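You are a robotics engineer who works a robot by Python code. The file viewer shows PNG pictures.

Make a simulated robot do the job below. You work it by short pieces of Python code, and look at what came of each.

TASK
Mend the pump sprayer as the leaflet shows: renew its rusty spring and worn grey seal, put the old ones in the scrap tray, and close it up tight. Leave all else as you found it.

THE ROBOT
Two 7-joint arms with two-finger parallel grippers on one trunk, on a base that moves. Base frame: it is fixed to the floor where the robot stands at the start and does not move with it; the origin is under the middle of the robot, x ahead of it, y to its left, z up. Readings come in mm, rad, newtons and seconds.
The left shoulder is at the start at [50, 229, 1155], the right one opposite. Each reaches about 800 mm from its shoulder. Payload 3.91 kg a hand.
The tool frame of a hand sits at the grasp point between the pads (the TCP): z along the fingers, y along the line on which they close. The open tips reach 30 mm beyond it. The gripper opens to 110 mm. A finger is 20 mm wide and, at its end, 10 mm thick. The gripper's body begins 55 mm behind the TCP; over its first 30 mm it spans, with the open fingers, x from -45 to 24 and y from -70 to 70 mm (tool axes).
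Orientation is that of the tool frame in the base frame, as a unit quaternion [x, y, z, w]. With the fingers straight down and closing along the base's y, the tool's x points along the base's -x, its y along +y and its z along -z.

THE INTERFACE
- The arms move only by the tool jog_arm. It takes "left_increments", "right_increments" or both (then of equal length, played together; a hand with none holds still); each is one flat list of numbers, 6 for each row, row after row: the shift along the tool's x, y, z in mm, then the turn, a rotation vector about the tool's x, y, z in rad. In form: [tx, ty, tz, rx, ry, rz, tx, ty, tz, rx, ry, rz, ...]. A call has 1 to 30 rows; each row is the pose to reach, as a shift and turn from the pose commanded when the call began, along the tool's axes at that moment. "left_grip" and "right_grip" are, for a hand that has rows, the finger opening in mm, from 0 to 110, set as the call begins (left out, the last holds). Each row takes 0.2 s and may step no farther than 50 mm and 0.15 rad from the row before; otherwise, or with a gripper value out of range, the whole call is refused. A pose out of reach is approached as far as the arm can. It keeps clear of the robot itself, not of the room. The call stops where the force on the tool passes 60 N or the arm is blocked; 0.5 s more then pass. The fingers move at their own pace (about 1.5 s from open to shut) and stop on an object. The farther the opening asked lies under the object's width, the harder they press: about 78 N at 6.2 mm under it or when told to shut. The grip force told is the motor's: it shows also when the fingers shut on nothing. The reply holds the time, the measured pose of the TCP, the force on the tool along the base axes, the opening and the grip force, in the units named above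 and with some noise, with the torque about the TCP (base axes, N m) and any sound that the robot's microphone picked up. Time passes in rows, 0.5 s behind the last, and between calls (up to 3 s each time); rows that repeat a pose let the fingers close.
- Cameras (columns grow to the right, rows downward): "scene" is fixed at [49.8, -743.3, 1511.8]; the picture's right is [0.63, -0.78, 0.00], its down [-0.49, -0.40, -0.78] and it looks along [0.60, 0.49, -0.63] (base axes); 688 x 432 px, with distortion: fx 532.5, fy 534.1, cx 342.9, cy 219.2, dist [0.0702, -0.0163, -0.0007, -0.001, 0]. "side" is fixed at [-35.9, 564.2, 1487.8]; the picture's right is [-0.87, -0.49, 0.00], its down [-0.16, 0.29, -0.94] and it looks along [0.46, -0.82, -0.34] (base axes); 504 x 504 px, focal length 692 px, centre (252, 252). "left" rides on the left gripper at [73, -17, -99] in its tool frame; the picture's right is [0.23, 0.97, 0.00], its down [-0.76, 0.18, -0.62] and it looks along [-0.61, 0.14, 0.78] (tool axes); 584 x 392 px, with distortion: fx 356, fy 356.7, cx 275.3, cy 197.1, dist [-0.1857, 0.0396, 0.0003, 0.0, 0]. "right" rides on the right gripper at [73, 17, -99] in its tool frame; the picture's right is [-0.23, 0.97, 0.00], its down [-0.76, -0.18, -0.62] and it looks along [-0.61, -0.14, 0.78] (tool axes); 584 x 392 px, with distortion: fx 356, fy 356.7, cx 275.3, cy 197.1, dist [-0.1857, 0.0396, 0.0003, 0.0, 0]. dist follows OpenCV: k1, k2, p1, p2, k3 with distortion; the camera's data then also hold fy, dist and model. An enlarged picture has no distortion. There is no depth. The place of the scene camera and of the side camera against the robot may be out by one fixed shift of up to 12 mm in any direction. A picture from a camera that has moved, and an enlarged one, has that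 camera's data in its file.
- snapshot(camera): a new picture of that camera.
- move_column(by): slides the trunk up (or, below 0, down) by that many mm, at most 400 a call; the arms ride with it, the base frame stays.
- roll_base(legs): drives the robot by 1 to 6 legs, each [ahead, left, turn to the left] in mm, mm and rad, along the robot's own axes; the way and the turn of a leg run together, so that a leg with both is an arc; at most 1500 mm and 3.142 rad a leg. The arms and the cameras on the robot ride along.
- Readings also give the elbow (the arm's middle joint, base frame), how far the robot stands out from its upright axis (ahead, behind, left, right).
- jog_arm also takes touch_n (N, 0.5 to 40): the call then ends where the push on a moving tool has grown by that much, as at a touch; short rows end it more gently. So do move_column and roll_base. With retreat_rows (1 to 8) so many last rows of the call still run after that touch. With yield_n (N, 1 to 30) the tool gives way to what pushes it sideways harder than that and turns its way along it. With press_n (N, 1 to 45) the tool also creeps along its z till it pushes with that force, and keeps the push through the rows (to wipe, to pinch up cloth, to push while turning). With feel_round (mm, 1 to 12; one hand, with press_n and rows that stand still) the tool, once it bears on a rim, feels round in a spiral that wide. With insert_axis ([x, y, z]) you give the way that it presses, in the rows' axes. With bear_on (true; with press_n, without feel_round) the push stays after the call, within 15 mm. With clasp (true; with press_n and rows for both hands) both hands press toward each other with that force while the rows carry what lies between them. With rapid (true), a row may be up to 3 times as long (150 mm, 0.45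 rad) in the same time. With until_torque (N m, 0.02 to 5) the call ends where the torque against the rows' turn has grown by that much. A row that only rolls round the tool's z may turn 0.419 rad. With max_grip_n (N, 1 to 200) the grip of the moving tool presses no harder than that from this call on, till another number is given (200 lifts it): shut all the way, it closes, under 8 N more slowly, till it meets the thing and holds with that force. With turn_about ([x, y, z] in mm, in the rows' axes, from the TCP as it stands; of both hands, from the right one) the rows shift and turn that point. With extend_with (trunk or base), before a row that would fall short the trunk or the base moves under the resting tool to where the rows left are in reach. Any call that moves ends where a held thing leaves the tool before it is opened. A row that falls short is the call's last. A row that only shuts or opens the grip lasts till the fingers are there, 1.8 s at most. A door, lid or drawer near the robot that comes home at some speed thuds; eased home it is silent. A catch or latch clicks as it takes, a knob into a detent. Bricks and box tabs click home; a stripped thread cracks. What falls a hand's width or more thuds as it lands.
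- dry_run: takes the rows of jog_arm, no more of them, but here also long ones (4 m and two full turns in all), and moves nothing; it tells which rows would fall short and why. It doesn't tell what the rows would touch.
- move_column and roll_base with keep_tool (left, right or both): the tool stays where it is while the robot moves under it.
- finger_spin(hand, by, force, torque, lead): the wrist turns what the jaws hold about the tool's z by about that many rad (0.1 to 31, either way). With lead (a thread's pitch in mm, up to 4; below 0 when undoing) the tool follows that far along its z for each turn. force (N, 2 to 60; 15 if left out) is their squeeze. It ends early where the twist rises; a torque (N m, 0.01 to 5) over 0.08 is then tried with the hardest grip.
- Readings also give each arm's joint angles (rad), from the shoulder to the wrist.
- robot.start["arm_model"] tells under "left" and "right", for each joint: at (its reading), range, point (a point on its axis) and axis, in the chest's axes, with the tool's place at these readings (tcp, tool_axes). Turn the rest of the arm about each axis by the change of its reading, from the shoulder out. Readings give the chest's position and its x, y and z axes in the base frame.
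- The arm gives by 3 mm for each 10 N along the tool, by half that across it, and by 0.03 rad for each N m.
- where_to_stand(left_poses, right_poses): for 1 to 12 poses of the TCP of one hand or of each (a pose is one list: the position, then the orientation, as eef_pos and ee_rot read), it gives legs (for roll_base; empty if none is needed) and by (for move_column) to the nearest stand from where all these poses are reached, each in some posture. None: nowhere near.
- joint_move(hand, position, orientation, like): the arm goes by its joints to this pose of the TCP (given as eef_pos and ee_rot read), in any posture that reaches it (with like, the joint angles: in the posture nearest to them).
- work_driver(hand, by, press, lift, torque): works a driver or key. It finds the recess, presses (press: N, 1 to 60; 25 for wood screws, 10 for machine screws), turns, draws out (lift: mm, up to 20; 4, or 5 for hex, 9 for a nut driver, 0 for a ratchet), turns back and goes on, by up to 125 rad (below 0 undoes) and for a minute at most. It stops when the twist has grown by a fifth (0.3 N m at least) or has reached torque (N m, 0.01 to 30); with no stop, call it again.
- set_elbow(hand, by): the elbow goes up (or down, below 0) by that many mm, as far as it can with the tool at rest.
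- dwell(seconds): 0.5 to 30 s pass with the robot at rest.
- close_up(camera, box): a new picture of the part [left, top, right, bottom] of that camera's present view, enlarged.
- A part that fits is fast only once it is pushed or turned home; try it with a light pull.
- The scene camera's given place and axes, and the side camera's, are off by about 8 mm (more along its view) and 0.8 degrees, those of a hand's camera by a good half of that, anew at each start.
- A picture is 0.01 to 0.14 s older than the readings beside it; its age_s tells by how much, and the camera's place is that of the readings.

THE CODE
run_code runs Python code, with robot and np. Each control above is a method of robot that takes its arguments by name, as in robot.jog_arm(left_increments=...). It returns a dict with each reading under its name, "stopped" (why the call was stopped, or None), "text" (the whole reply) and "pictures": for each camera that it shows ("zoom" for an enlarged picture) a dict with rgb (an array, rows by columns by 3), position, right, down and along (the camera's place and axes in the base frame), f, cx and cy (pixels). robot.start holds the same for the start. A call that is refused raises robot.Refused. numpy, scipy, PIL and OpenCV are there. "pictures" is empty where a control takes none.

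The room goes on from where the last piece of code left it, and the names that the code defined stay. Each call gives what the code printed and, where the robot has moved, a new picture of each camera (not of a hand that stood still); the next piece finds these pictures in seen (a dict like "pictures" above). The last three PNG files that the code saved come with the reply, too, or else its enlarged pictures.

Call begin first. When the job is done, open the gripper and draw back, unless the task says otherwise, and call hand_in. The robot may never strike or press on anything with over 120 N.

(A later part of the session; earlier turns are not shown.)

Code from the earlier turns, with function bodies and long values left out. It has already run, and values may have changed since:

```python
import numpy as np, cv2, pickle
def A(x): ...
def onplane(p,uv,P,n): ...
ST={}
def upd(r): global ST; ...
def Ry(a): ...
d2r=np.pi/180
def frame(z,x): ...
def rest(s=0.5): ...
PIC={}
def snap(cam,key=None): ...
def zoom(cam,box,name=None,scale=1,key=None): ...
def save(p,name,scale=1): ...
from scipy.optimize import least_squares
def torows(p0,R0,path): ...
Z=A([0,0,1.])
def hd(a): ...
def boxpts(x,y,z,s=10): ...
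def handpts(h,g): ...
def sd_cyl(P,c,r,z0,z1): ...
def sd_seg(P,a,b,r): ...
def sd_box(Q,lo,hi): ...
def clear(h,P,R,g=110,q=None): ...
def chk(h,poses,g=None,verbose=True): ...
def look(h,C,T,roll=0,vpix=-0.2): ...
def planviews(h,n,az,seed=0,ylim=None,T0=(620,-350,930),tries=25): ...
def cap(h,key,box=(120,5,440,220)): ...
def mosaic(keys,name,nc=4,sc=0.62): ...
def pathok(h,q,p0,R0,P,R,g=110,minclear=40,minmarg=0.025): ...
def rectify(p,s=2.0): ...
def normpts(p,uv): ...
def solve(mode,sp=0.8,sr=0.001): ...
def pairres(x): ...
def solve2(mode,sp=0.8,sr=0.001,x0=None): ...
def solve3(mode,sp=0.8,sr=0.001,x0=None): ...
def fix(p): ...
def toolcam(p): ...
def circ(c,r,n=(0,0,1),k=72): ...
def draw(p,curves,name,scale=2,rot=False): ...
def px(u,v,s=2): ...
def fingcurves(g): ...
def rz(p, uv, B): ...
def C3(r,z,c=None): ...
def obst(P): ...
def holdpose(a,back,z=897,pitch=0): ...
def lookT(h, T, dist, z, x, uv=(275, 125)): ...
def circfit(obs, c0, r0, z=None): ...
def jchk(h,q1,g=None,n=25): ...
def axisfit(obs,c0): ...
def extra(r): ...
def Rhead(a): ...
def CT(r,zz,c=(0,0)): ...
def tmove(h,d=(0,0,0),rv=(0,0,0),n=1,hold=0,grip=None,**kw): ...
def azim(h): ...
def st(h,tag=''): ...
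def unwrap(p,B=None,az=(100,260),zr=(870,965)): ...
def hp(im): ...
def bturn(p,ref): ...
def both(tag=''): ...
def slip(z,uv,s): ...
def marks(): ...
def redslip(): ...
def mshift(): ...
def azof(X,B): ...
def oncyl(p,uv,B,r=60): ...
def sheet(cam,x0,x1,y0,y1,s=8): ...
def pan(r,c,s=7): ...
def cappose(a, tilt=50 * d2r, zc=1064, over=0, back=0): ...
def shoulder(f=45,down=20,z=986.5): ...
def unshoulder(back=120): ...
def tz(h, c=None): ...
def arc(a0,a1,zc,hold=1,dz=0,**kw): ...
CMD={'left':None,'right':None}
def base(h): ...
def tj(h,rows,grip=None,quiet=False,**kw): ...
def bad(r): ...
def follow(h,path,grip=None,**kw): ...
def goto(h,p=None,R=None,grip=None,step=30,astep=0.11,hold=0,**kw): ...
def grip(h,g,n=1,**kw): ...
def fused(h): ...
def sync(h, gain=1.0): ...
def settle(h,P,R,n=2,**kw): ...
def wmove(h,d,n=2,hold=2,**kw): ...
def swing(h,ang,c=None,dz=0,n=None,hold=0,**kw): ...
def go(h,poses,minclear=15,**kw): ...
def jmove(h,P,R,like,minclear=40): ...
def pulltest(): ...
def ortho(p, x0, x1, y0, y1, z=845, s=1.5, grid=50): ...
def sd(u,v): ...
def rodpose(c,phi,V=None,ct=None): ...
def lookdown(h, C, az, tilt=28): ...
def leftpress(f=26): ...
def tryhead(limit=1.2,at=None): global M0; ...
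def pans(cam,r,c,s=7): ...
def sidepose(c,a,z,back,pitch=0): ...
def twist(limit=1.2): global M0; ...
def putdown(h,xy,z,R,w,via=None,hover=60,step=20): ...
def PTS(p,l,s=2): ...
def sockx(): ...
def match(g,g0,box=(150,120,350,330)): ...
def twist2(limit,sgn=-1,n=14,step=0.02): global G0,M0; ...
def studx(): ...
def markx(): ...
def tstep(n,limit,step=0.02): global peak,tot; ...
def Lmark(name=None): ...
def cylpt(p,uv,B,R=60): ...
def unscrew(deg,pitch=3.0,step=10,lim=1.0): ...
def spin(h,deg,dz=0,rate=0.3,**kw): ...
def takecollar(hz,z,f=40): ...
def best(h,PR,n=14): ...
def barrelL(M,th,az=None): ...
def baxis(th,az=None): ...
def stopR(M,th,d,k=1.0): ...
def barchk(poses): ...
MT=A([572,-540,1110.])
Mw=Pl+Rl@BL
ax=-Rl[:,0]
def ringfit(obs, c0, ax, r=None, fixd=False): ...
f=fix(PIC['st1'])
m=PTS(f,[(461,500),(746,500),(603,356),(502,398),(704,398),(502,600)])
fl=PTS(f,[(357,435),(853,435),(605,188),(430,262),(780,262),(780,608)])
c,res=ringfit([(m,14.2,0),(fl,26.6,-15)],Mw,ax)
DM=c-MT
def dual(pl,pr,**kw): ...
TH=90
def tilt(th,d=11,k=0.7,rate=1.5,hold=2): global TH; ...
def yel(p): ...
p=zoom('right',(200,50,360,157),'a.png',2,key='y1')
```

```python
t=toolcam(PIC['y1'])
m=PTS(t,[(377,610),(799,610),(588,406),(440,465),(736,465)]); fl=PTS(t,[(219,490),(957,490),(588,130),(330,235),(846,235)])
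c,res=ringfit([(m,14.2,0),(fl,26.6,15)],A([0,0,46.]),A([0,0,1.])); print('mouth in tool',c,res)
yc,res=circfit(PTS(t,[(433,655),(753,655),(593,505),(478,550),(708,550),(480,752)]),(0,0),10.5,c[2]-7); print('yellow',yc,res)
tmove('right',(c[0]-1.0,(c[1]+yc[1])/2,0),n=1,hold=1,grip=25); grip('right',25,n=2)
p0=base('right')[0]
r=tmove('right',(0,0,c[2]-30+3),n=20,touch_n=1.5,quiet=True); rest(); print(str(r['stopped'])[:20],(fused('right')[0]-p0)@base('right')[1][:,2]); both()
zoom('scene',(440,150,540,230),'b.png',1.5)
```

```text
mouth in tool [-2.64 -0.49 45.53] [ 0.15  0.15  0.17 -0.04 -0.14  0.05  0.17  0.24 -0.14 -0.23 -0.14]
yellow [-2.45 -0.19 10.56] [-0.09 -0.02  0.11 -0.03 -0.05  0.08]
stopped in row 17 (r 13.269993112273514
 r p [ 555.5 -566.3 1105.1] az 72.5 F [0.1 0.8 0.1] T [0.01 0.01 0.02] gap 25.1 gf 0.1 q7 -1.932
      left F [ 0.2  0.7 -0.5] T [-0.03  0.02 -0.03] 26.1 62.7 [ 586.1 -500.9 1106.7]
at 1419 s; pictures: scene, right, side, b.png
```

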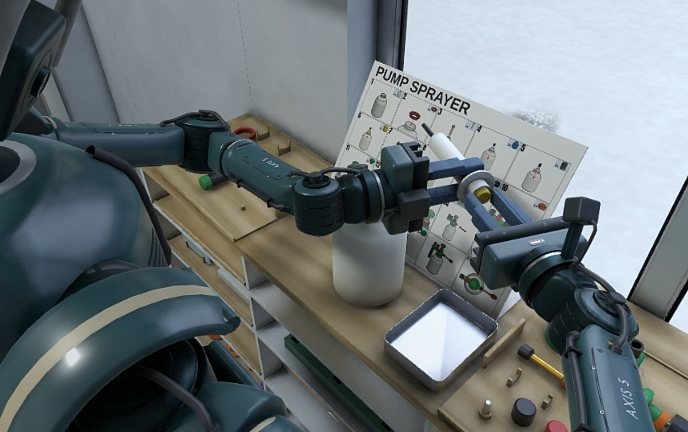

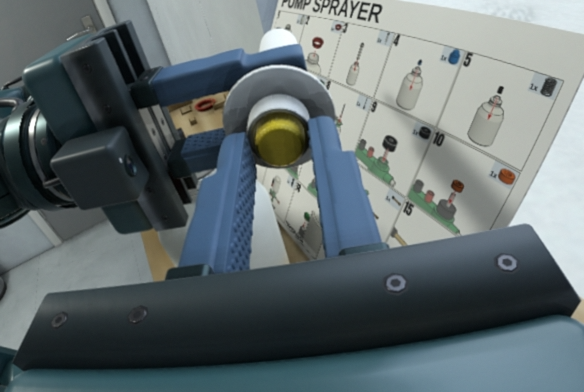

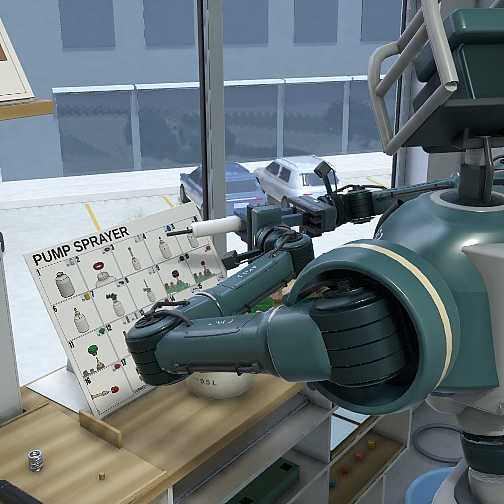

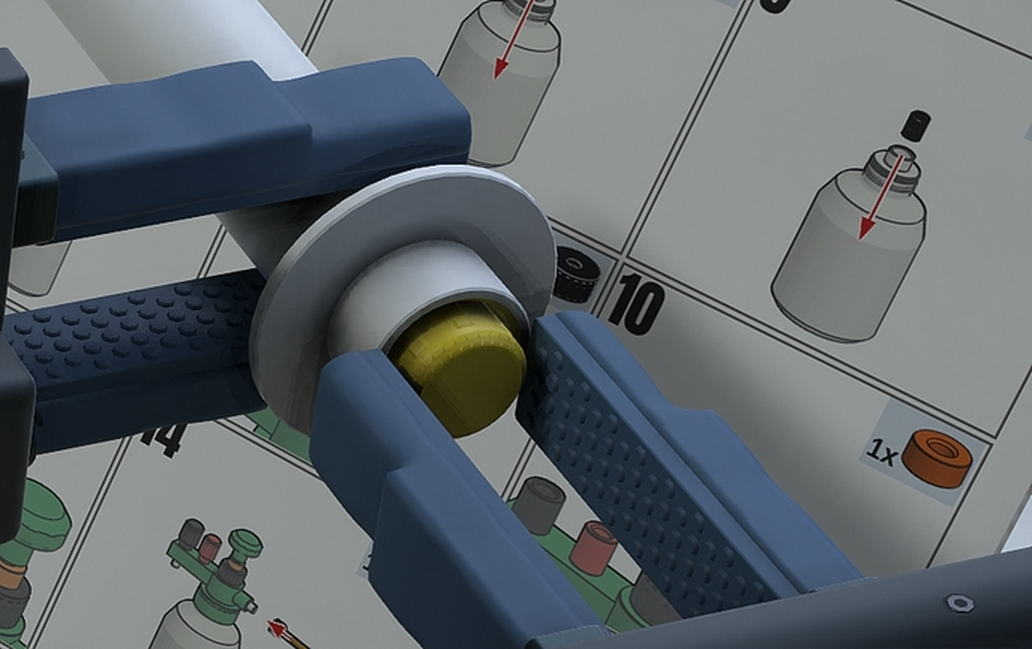

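```python
tmove('right',(0.6,0,0.3),n=1,hold=1)
grip('right',0,n=6,max_grip_n=8); grip('right',0,n=3,max_grip_n=22); rest(); both()
GRIPM=Pm=fused('right'); print('grip pose vs model', Pm[1].T@(stopR(MT+DM,89,0)[0]-Pm[0]))
r=tmove('right',(0,0,-14),n=10,hold=1,touch_n=3); both(); zoom('scene',(440,150,560,240),'a.png',1.5)
r=tmove('right',(0,0,-16),n=10,hold=1,touch_n=3); both(); zoom('scene',(440,150,560,240),'b.png',1.5)
zoom('right',(200,20,360,180),'c.png',2,key='y2')
```

```text
r p [ 555.6 -566.4 1105.1] az 72.5 F [-0.2  0.   0. ] T [0.02 0.   0.04] gap 19.1 gf 21.2 q7 -1.932
      left F [ 0.1 -0.1  0.5] T [-0.03  0.   -0.01] 26.1 61.8 [ 586.1 -500.9 1106.7]
grip pose vs model [ 3.1  -0.9   2.77]
 r p [ 548.6 -577.7 1104.7] az 69.2 F [-0.5  0.3  0. ] T [ 0.   -0.03 -0.01] gap 19.1 gf 21.3 q7 -1.908
      left F [ 1.5  0.  -0.6] T [-0.02  0.03  0.  ] 26.1 62.9 [ 586.1 -500.9 1106.7]
 r p [ 539.2 -590.9 1104.9] az 72.6 F [-0.1  0.3 -0.2] T [ 0.04 -0.03 -0.01] gap 19.1 gf 20.7 q7 -1.888
      left F [ 0.2 -1.1 -0.8] T [ 0.    0.03 -0.01] 26.1 62.3 [ 586.1 -500.9 1106.7]
at 1427 s; pictures: scene, right, side, a.png, b.png, c.png
```

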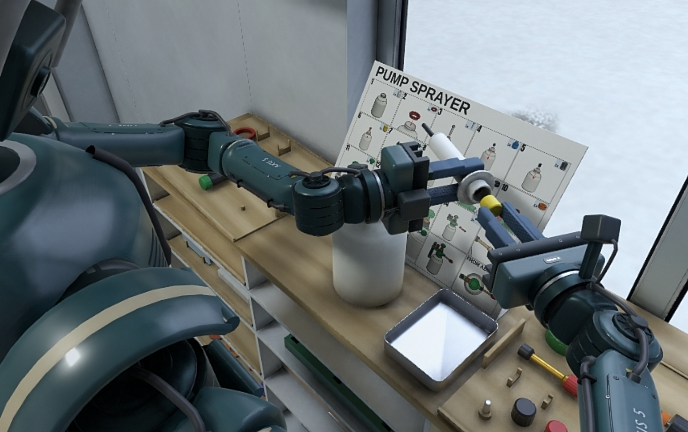

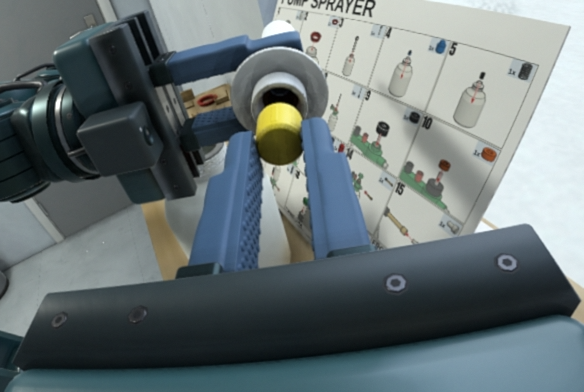

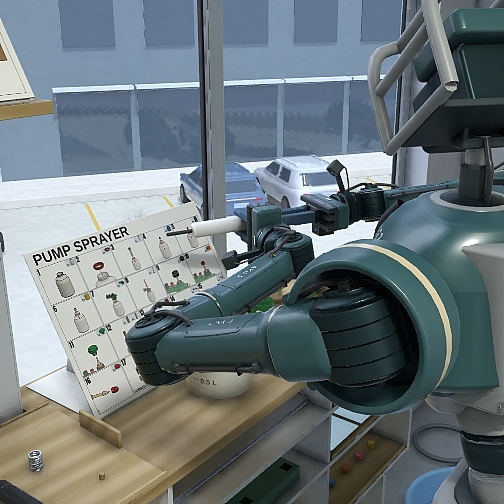

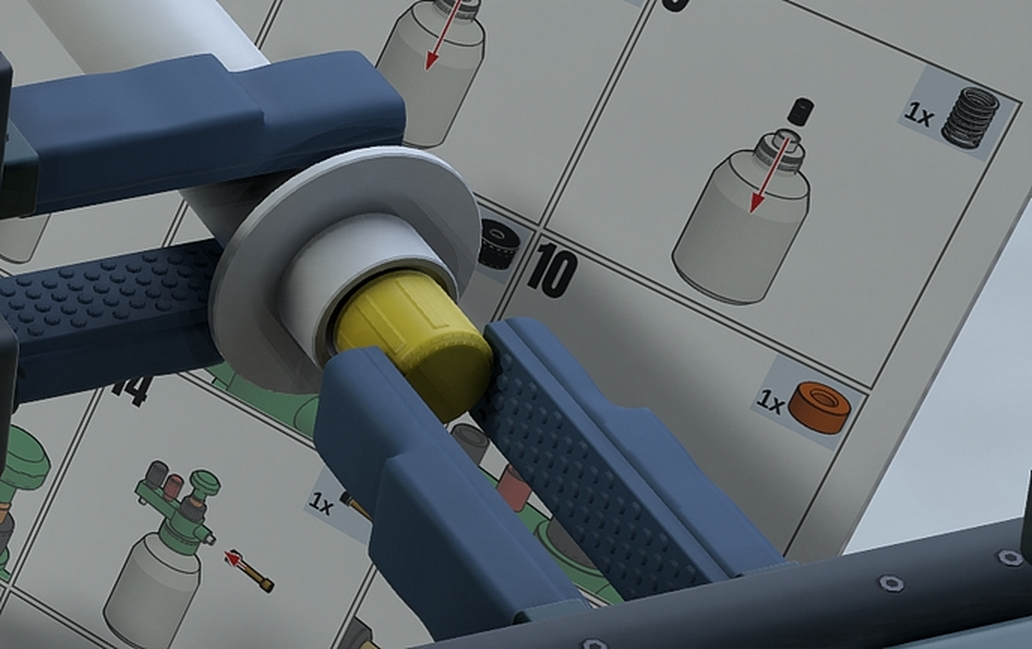

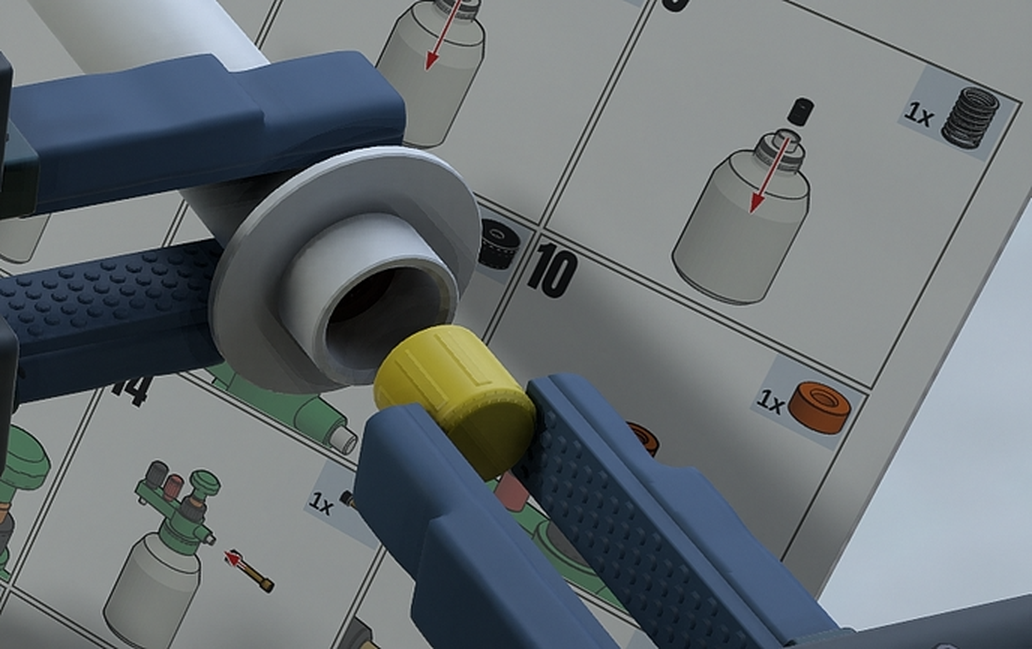

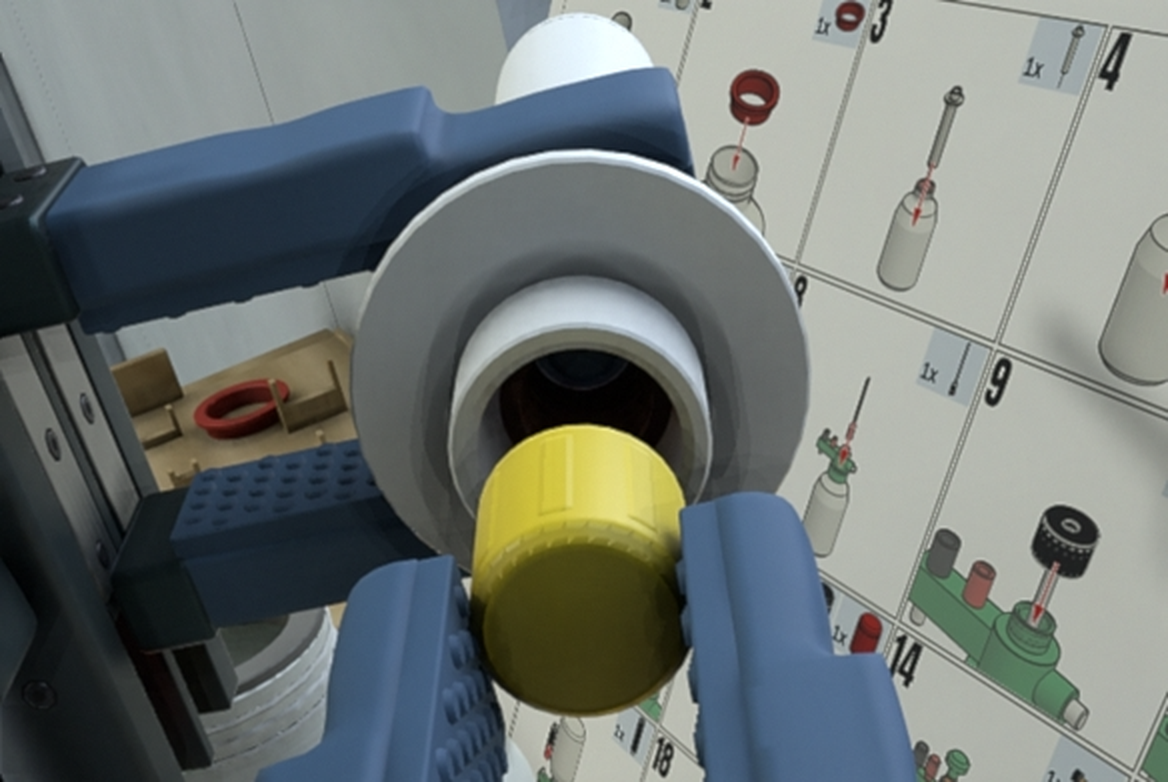

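```python
goto('left',*barrelL(MT,85)); TH=85
def toboard(xy,z=960,az=55):
    return [stopR(MT,90,90),(A([500,-690,1100]),frame(hd(55*d2r)*0.6-Z*0.8,hd(55*d2r))),(A([xy[0]+5,xy[1]+30,1030]),Rhead(az*d2r)),(A([*xy,z]),Rhead(az*d2r))]
YP=A([480,-802.])
go('right',toboard(YP),step=25,astep=0.09); settle('right',A([*YP,925]),Rhead(55*d2r),step=10,n=1); st('right')
f=fix(snap('right')); save(ortho(f,400,600,-920,-680,z=845,s=4),'a.png'); zoom('right',(200,60,360,180),'b.png',1.5,key='y3')
```

```text
r p [ 480.  -801.8  924. ] az 54.9 F [-0.1 -0.4 -0.2] T [-0.01  0.01  0.01] gap 19.1 gf 20.9 q7 -0.855
Traceback (most recent call last):
  File "code167", line 7, in <module>
    f=fix(snap('right')); save(ortho(f,400,600,-920,-680,z=845,s=4),'a.png'); zoom('right',(200,60,360,180),'b.png',1.5,key='y3')
                               ~~~~~^^^^^^^^^^^^^^^^^^^^^^^^^^^^^^^
IndexError: index 800 is out of bounds for axis 0 with size 800
at 1437 s; pictures: scene, right, left, side
```

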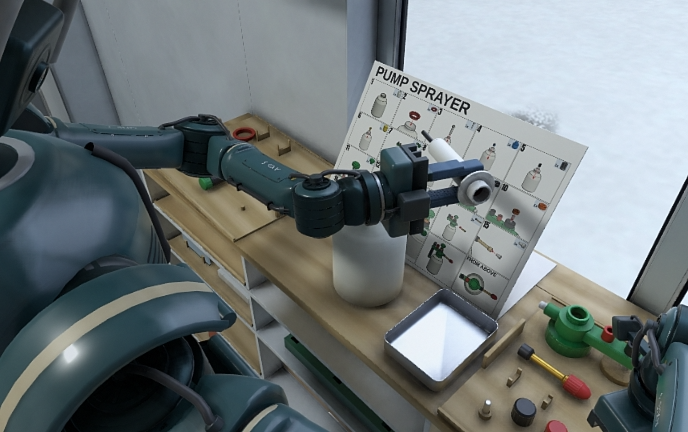

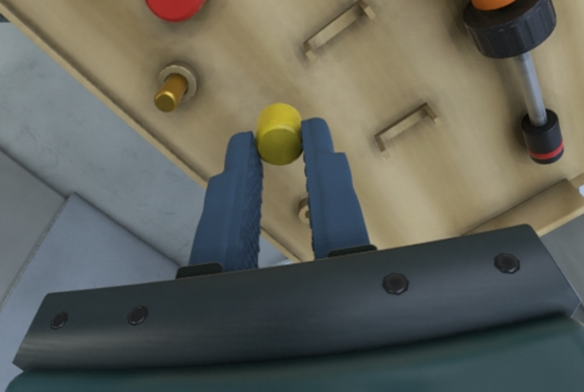

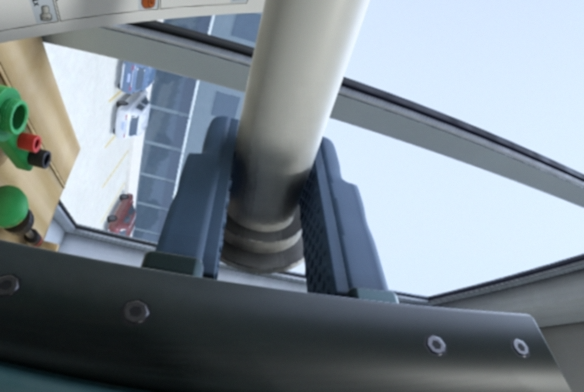

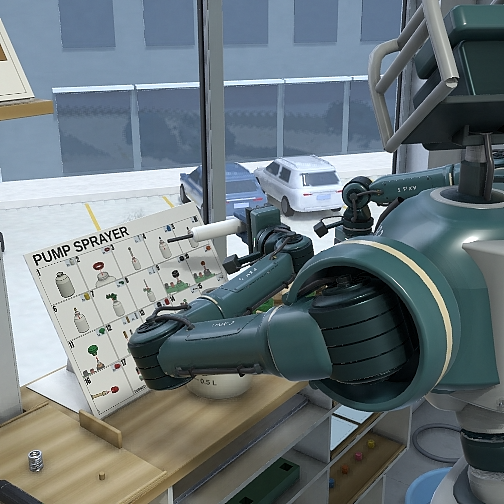

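```python
goto('right',A([*YP,902]),None,step=6,touch_n=2)
r=goto('right',A([*YP,882]),None,step=1,touch_n=1.5,quiet=True); rest(); st('right',str(r['stopped'])[:20]); YELPUT=fused('right'); print(YELPUT[0])
if r['stopped']:
    grip('right',23.5,n=5,max_grip_n=5); grip('right',32,n=3); wmove('right',(0,0,45),n=6,hold=1); sync('right')
    zoom('right',(180,20,380,154),'b.png',1.5,key='yput')
    go('right',toboard(YP)[::-1][1:],step=30,grip=0,max_grip_n=20)
    goto('left',*barrelL(MT,90)); TH=90
    settle('right',*stopR(MT+DM,90,30),step=12,n=1)
    zoom('right',(180,20,380,154),'a.png',2,key='st3')
```

```text
stopped in row 11 (r r p [ 479.5 -803.3  891.5] az 55.0 F [0.5 1.3 0.3] T [-0.02  0.02  0.01] gap 18.8 gf 20.9 q7 -0.864
[ 479.63 -803.27  891.95]
at 1454 s; pictures: scene, right, left, side, b.png, a.png
```

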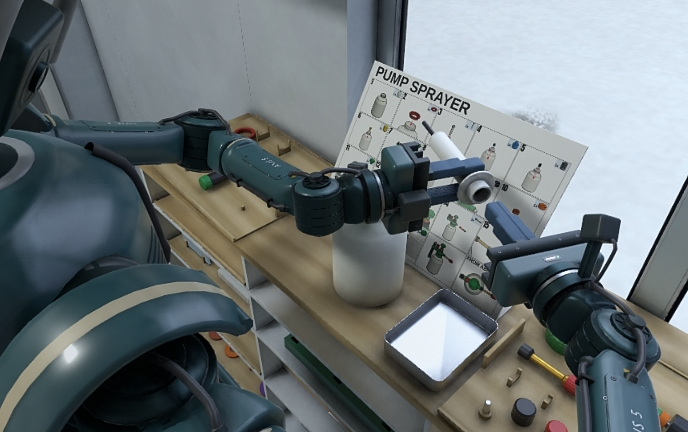

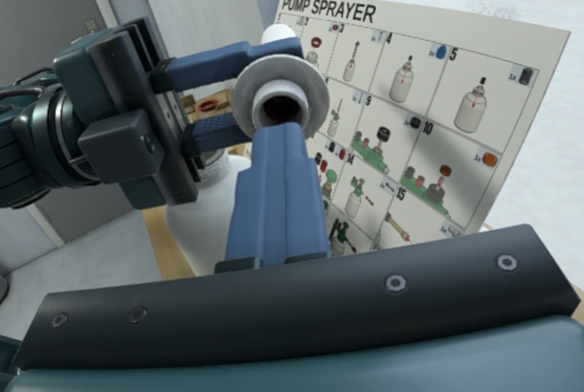

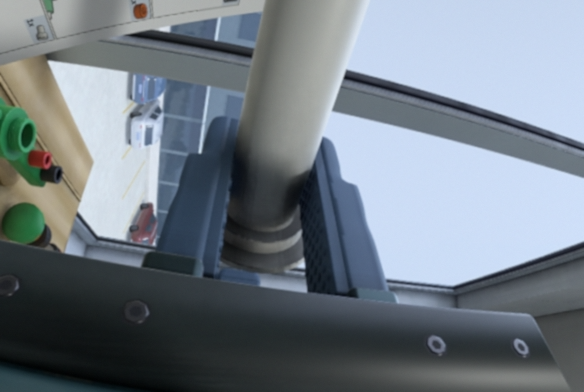

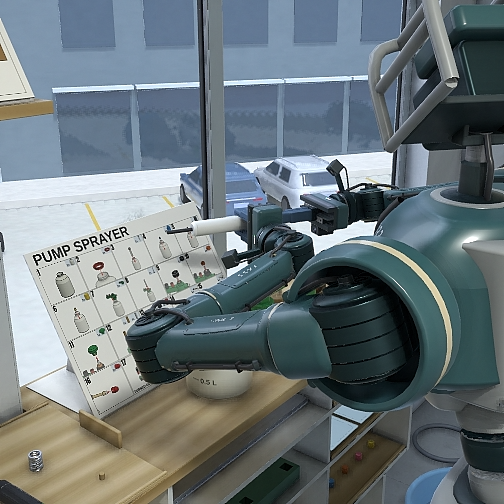

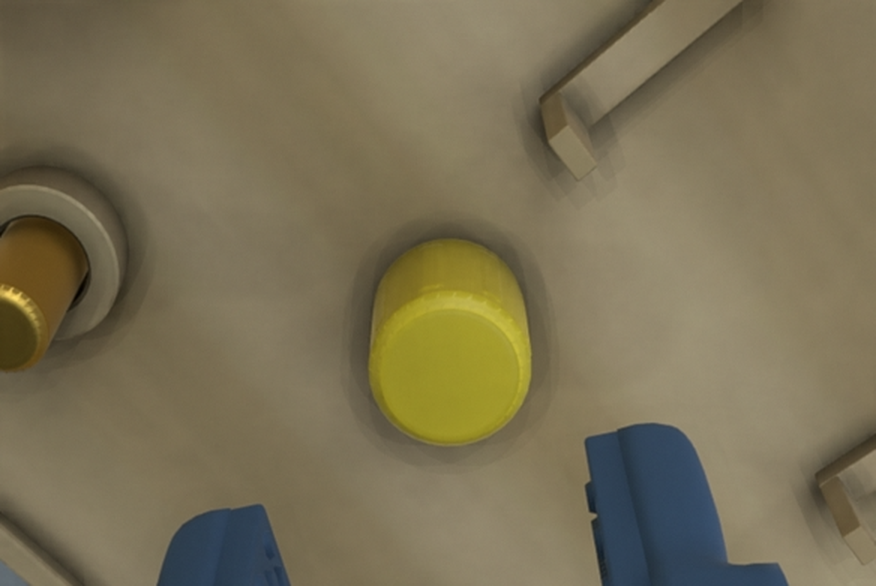

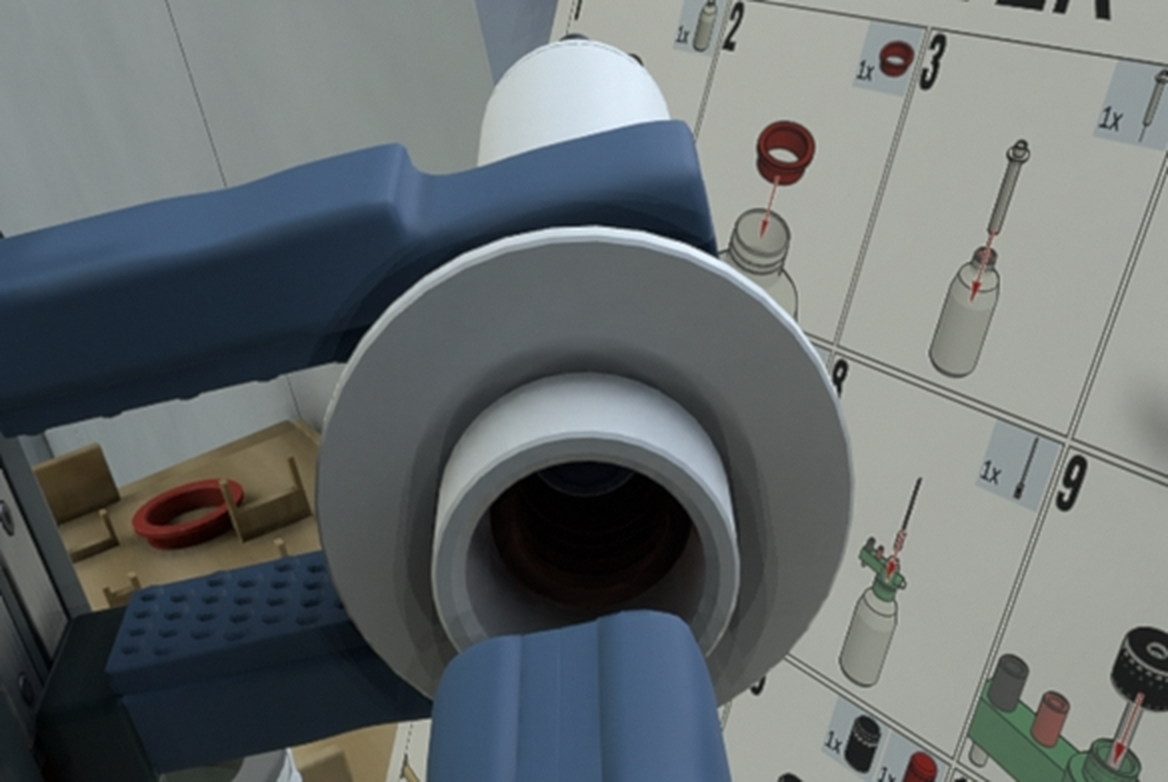

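```python
t=toolcam(PIC['st3'])
m=PTS(t,[(432,578),(739,578),(586,432),(477,474),(695,474)]); fl=PTS(t,[(317,490),(853,490),(586,232),(397,308),(774,308)])
c,res=ringfit([(m,14.2,0),(fl,26.6,15)],A([0,0,58.]),A([0,0,1.])); print('mouth in tool',c,res)
R=base('right')[1]; DM=DM+R@A([c[0],c[1],-2.0]); print(DM)
goto('right',*stopR(MT+DM,90,10.5),step=4,hold=1)
tilt(106,d=10.5); tilt(112,d=10.5,rate=0.75,hold=5)
zoom('scene',(440,150,540,230),'b.png',1.5); zoom('right',(200,50,360,157),'a.png',2)
```

```text
mouth in tool [-1.75 -0.27 59.04] [-0.01  0.01  0.08  0.05  0.03 -0.28 -0.24  0.13 -0.11 -0.18  0.31]
[ 0.99 -0.76 -3.78]
at 1461 s; pictures: scene, right, left, side, b.png, a.png
```

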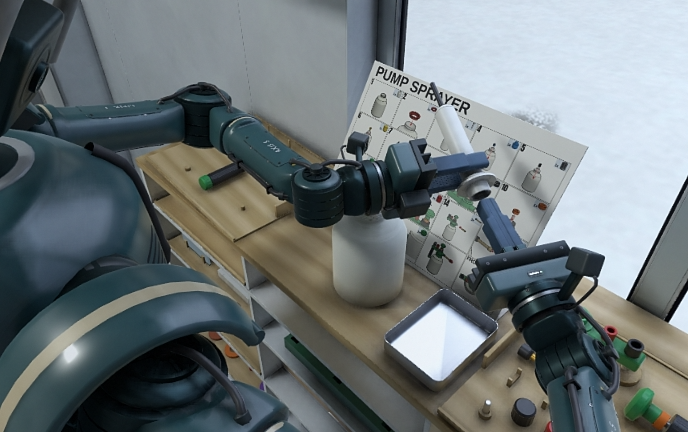

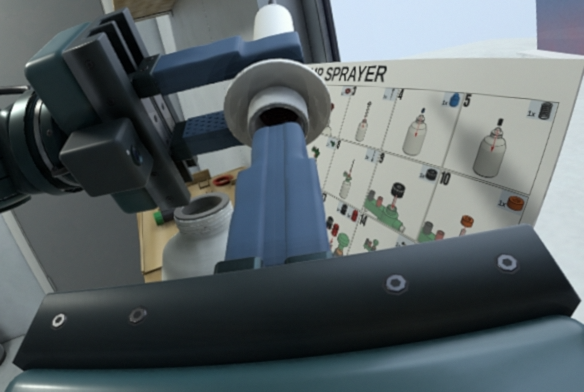

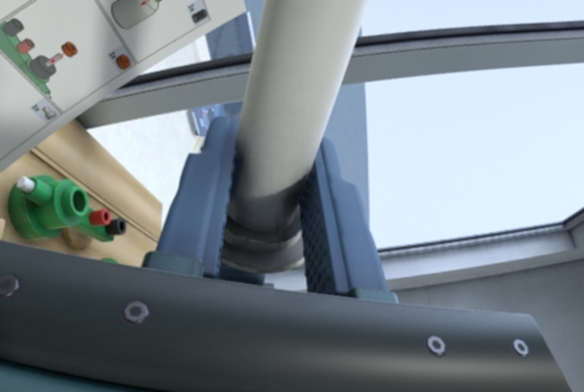

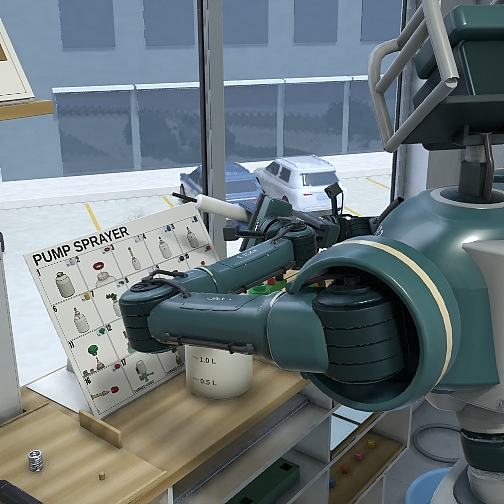

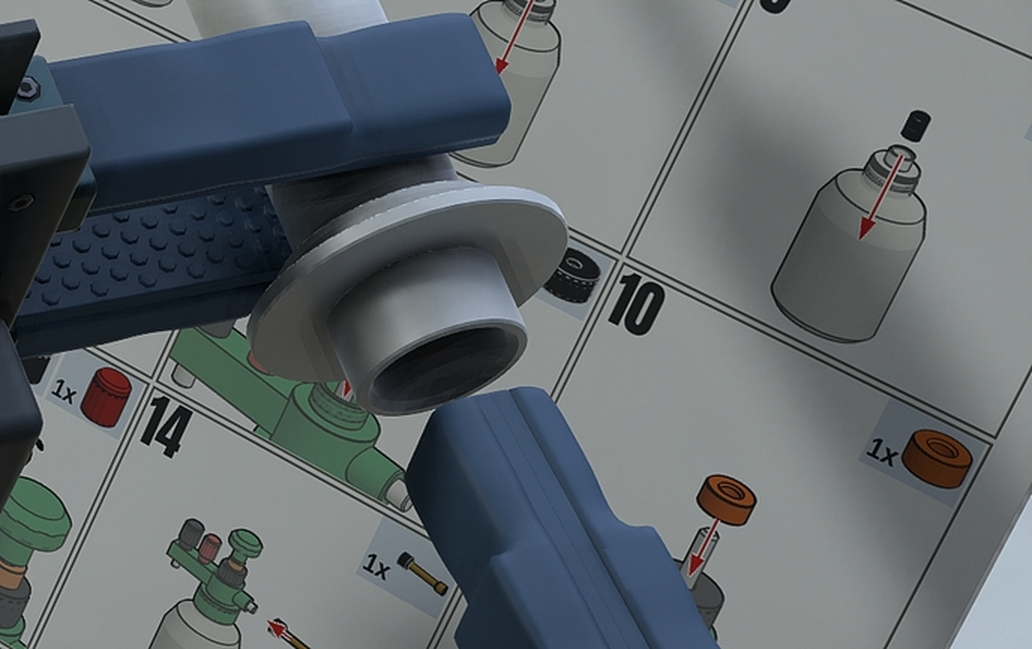

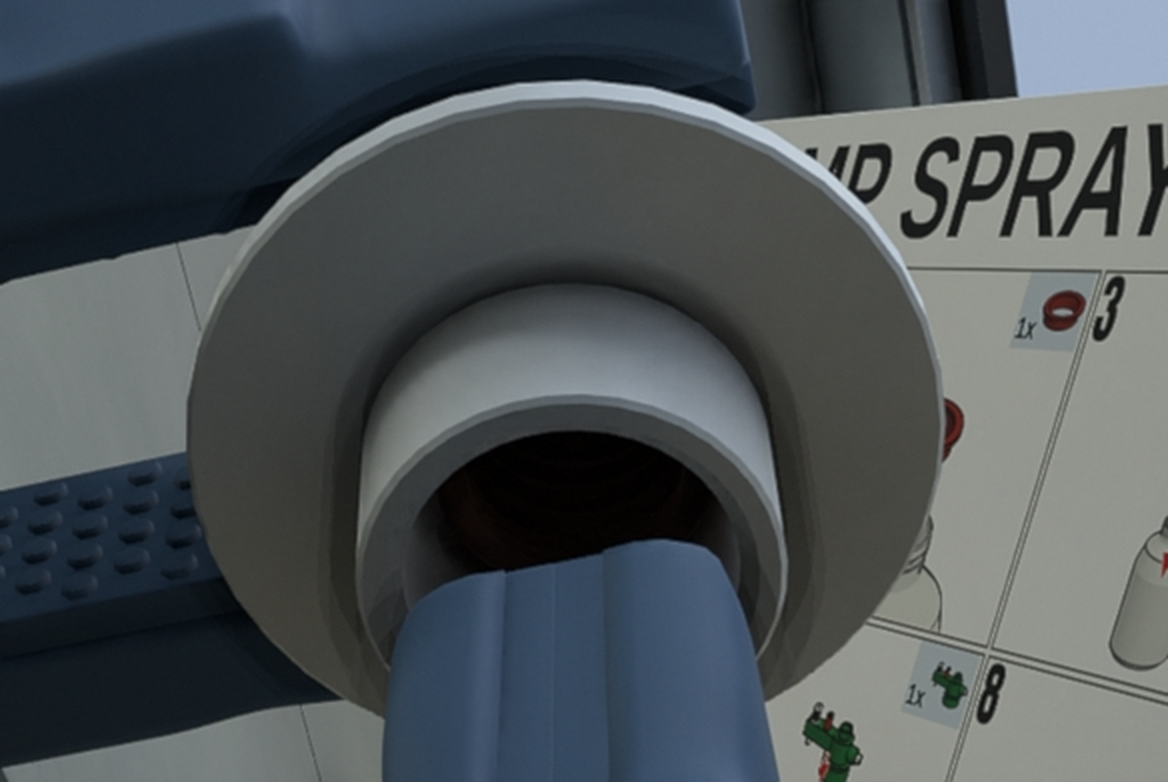

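```python
def rust(p):
    im=p['rgb'].astype(int); return int(((im[...,0]>45)&(im[...,0]>1.5*im[...,2])&(im[...,0]>1.2*im[...,1]))[200:330,200:380].sum())
for th in (115,118,121,124):
    tilt(th,d=9.5,k=0.65,rate=0.75,hold=5); p=zoom('right',(200,50,360,157)); y=rust(p); print(th,y,ST['right_joint angles'][6],clear('right',*base('right'),0,A(ST['right_joint angles']))[0])
    if y>600: break
save(p,'a.png',2); zoom('scene',(440,150,540,230),'b.png',1.5)
```

```text
115 1312 -2.344 (132.6439416293108, 'wrist', 'table')
at 1463 s; pictures: scene, left, side, a.png, b.png
```

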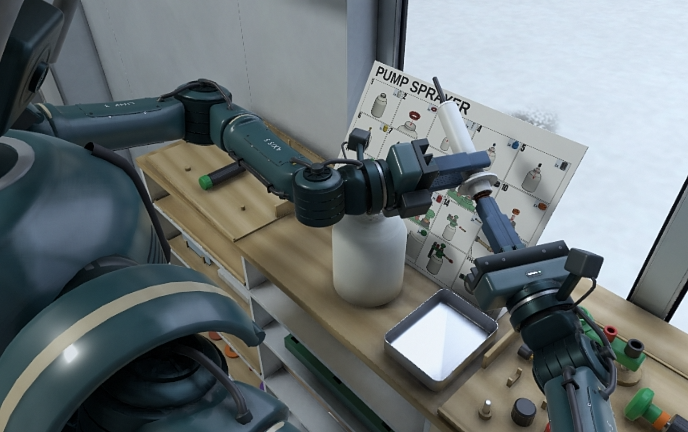

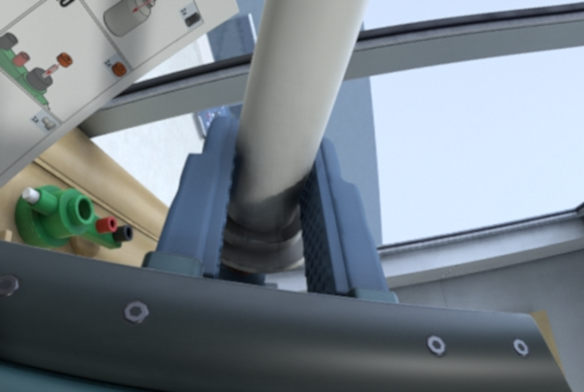

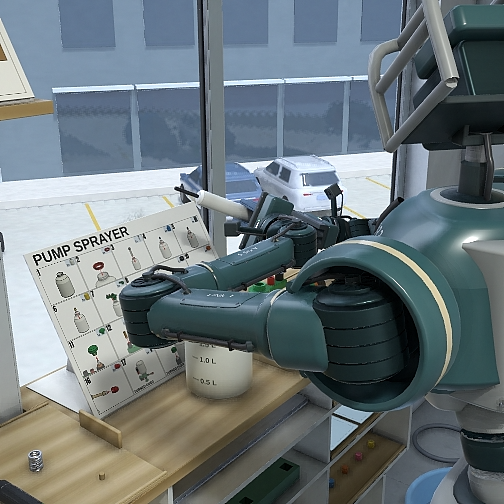

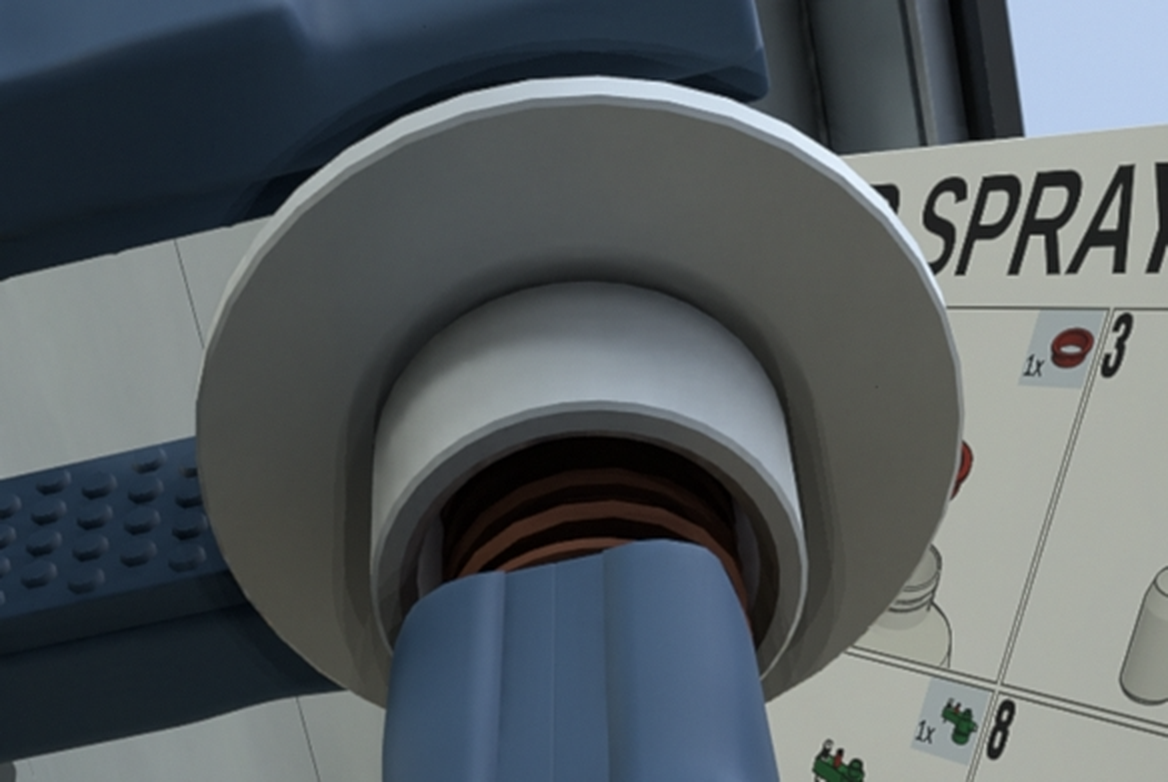

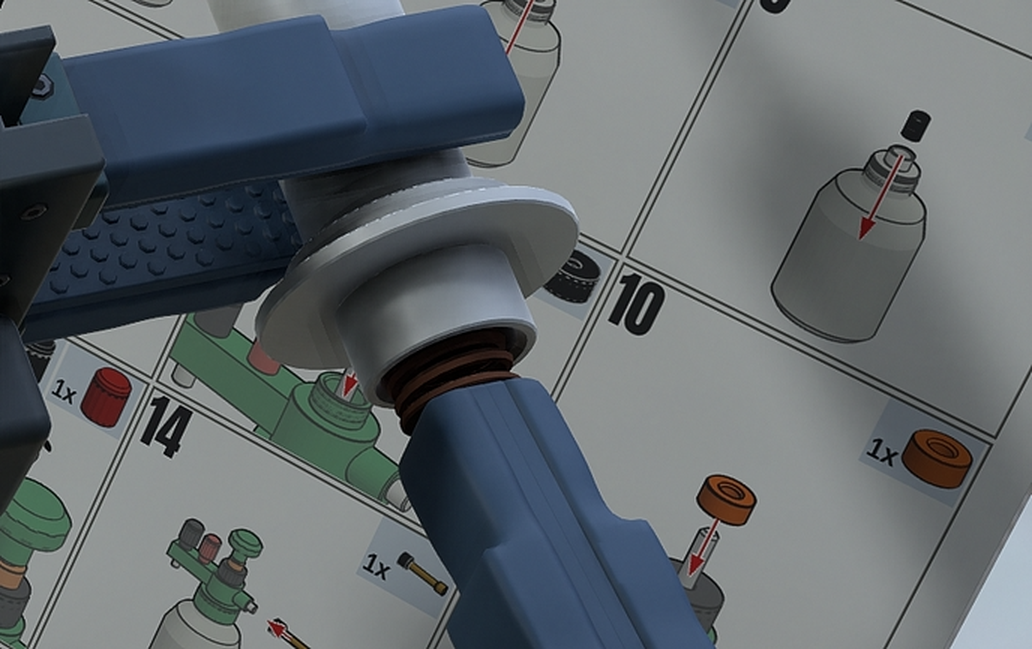

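```python
tilt(88,d=8.8,k=0.65,rate=2); goto('right',*stopR(MT+DM,88,13),step=2,hold=1); grip('right',25,n=5); rest()
p=zoom('right',(200,50,360,170),'a.png',2,key='s1'); zoom('scene',(440,150,540,230),'b.png',1.5)
```

```text
at 1469 s; pictures: scene, right, left, side, a.png, b.png
```

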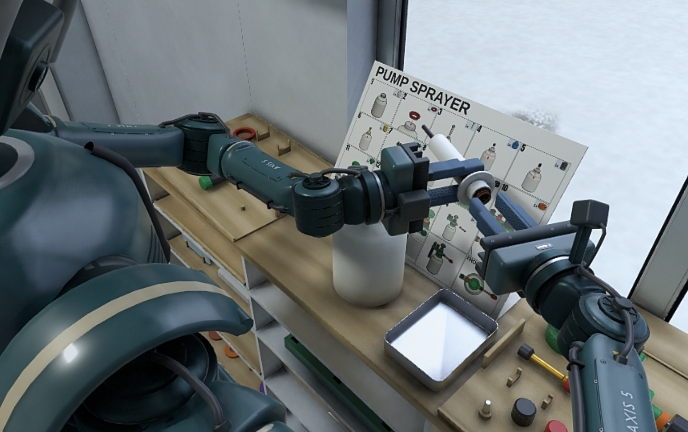

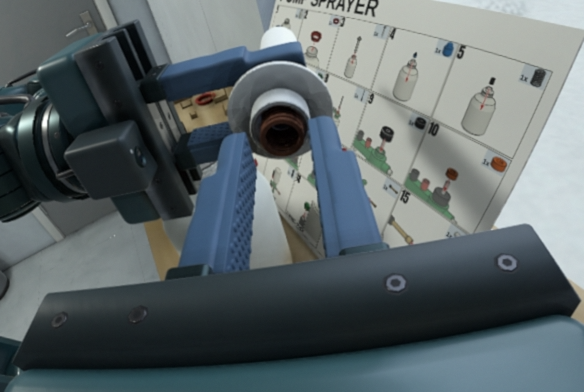

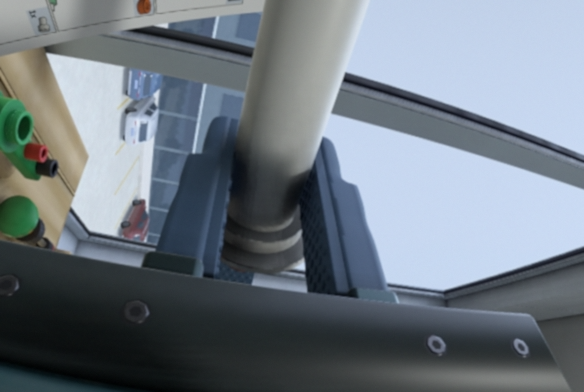

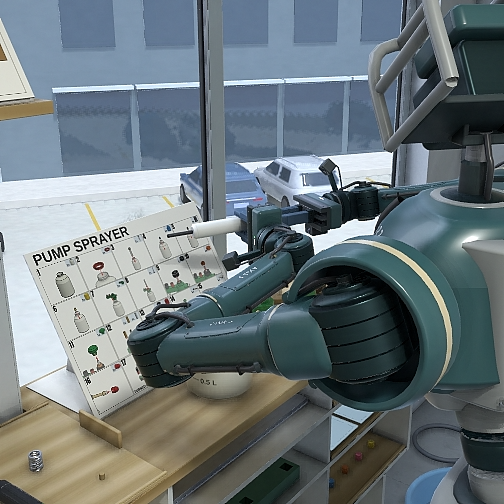

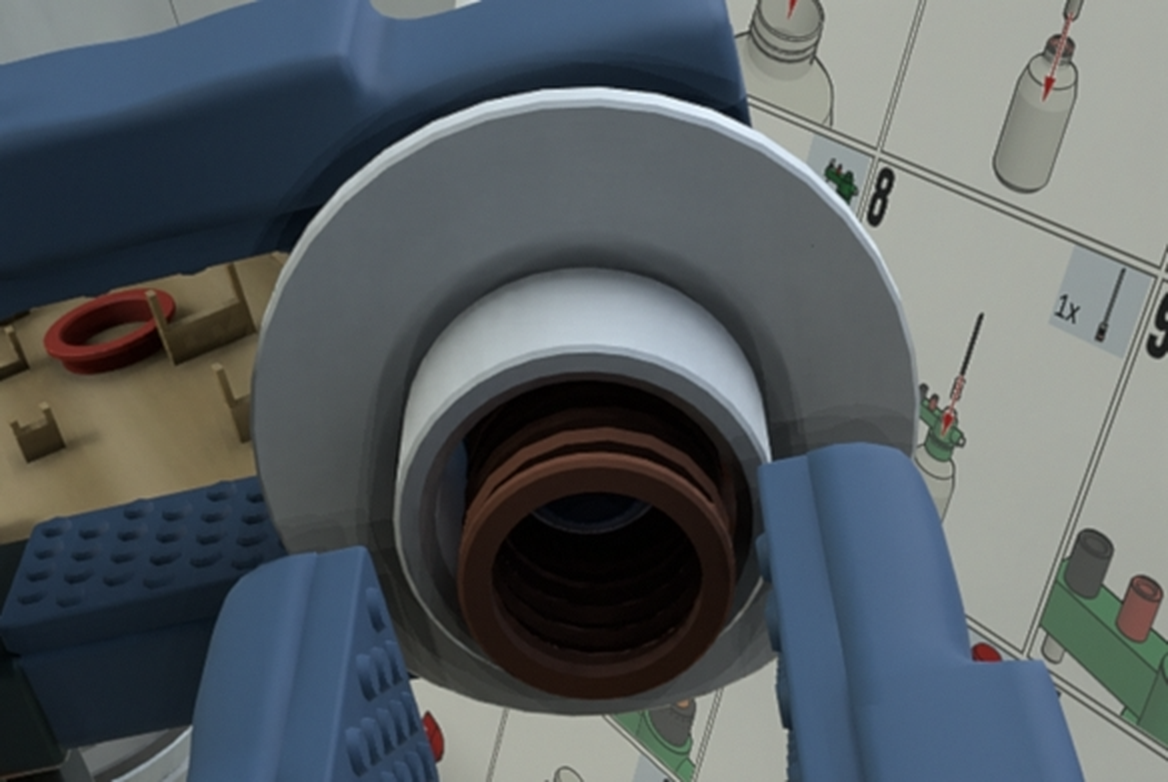

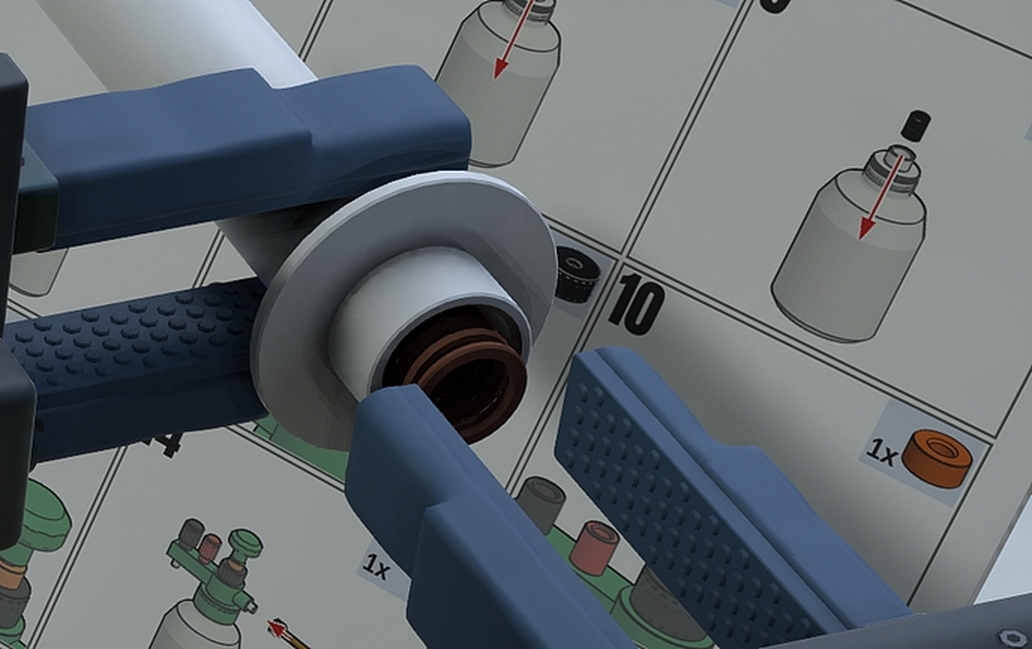

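```python
t=toolcam(PIC['s1'])
sc,res=circfit(PTS(t,[(458,578),(736,578),(597,453),(597,699),(500,488),(694,488),(500,665),(694,665)]),(0,0),9.7,34.3); print('spring',sc,res)
tmove('right',(sc[0],sc[1],0),n=1,hold=1); p0=base('right')[0]
r=tmove('right',(0,0,16),n=18,touch_n=1.5,quiet=True); rest(); print(str(r['stopped'])[:20],(fused('right')[0]-p0)@base('right')[1][:,2])
grip('right',0,n=6,max_grip_n=8); grip('right',0,n=3,max_grip_n=18); rest(); both()
r=tmove('right',(0,0,-10),n=10,hold=1,touch_n=3); zoom('scene',(440,150,560,240),'a.png',1.5)
```

```text
spring [0.31 0.76 9.86] [-0.02 -0.03  0.02 -0.02  0.04 -0.05 -0.02  0.07]
stopped in row 16 (r 12.004222042907292
 r p [ 556.9 -566.5 1107.5] az 48.3 F [-0.7 -0.7 -0.7] T [ 0.02 -0.02 -0.01] gap 18.8 gf 20.7 q7 -1.796
      left F [ 0.3 -0.2  0. ] T [0.02 0.01 0.01] 26.1 62.2 [ 584.8 -500.2 1106.3]
at 1480 s; pictures: scene, right, side, a.png
```

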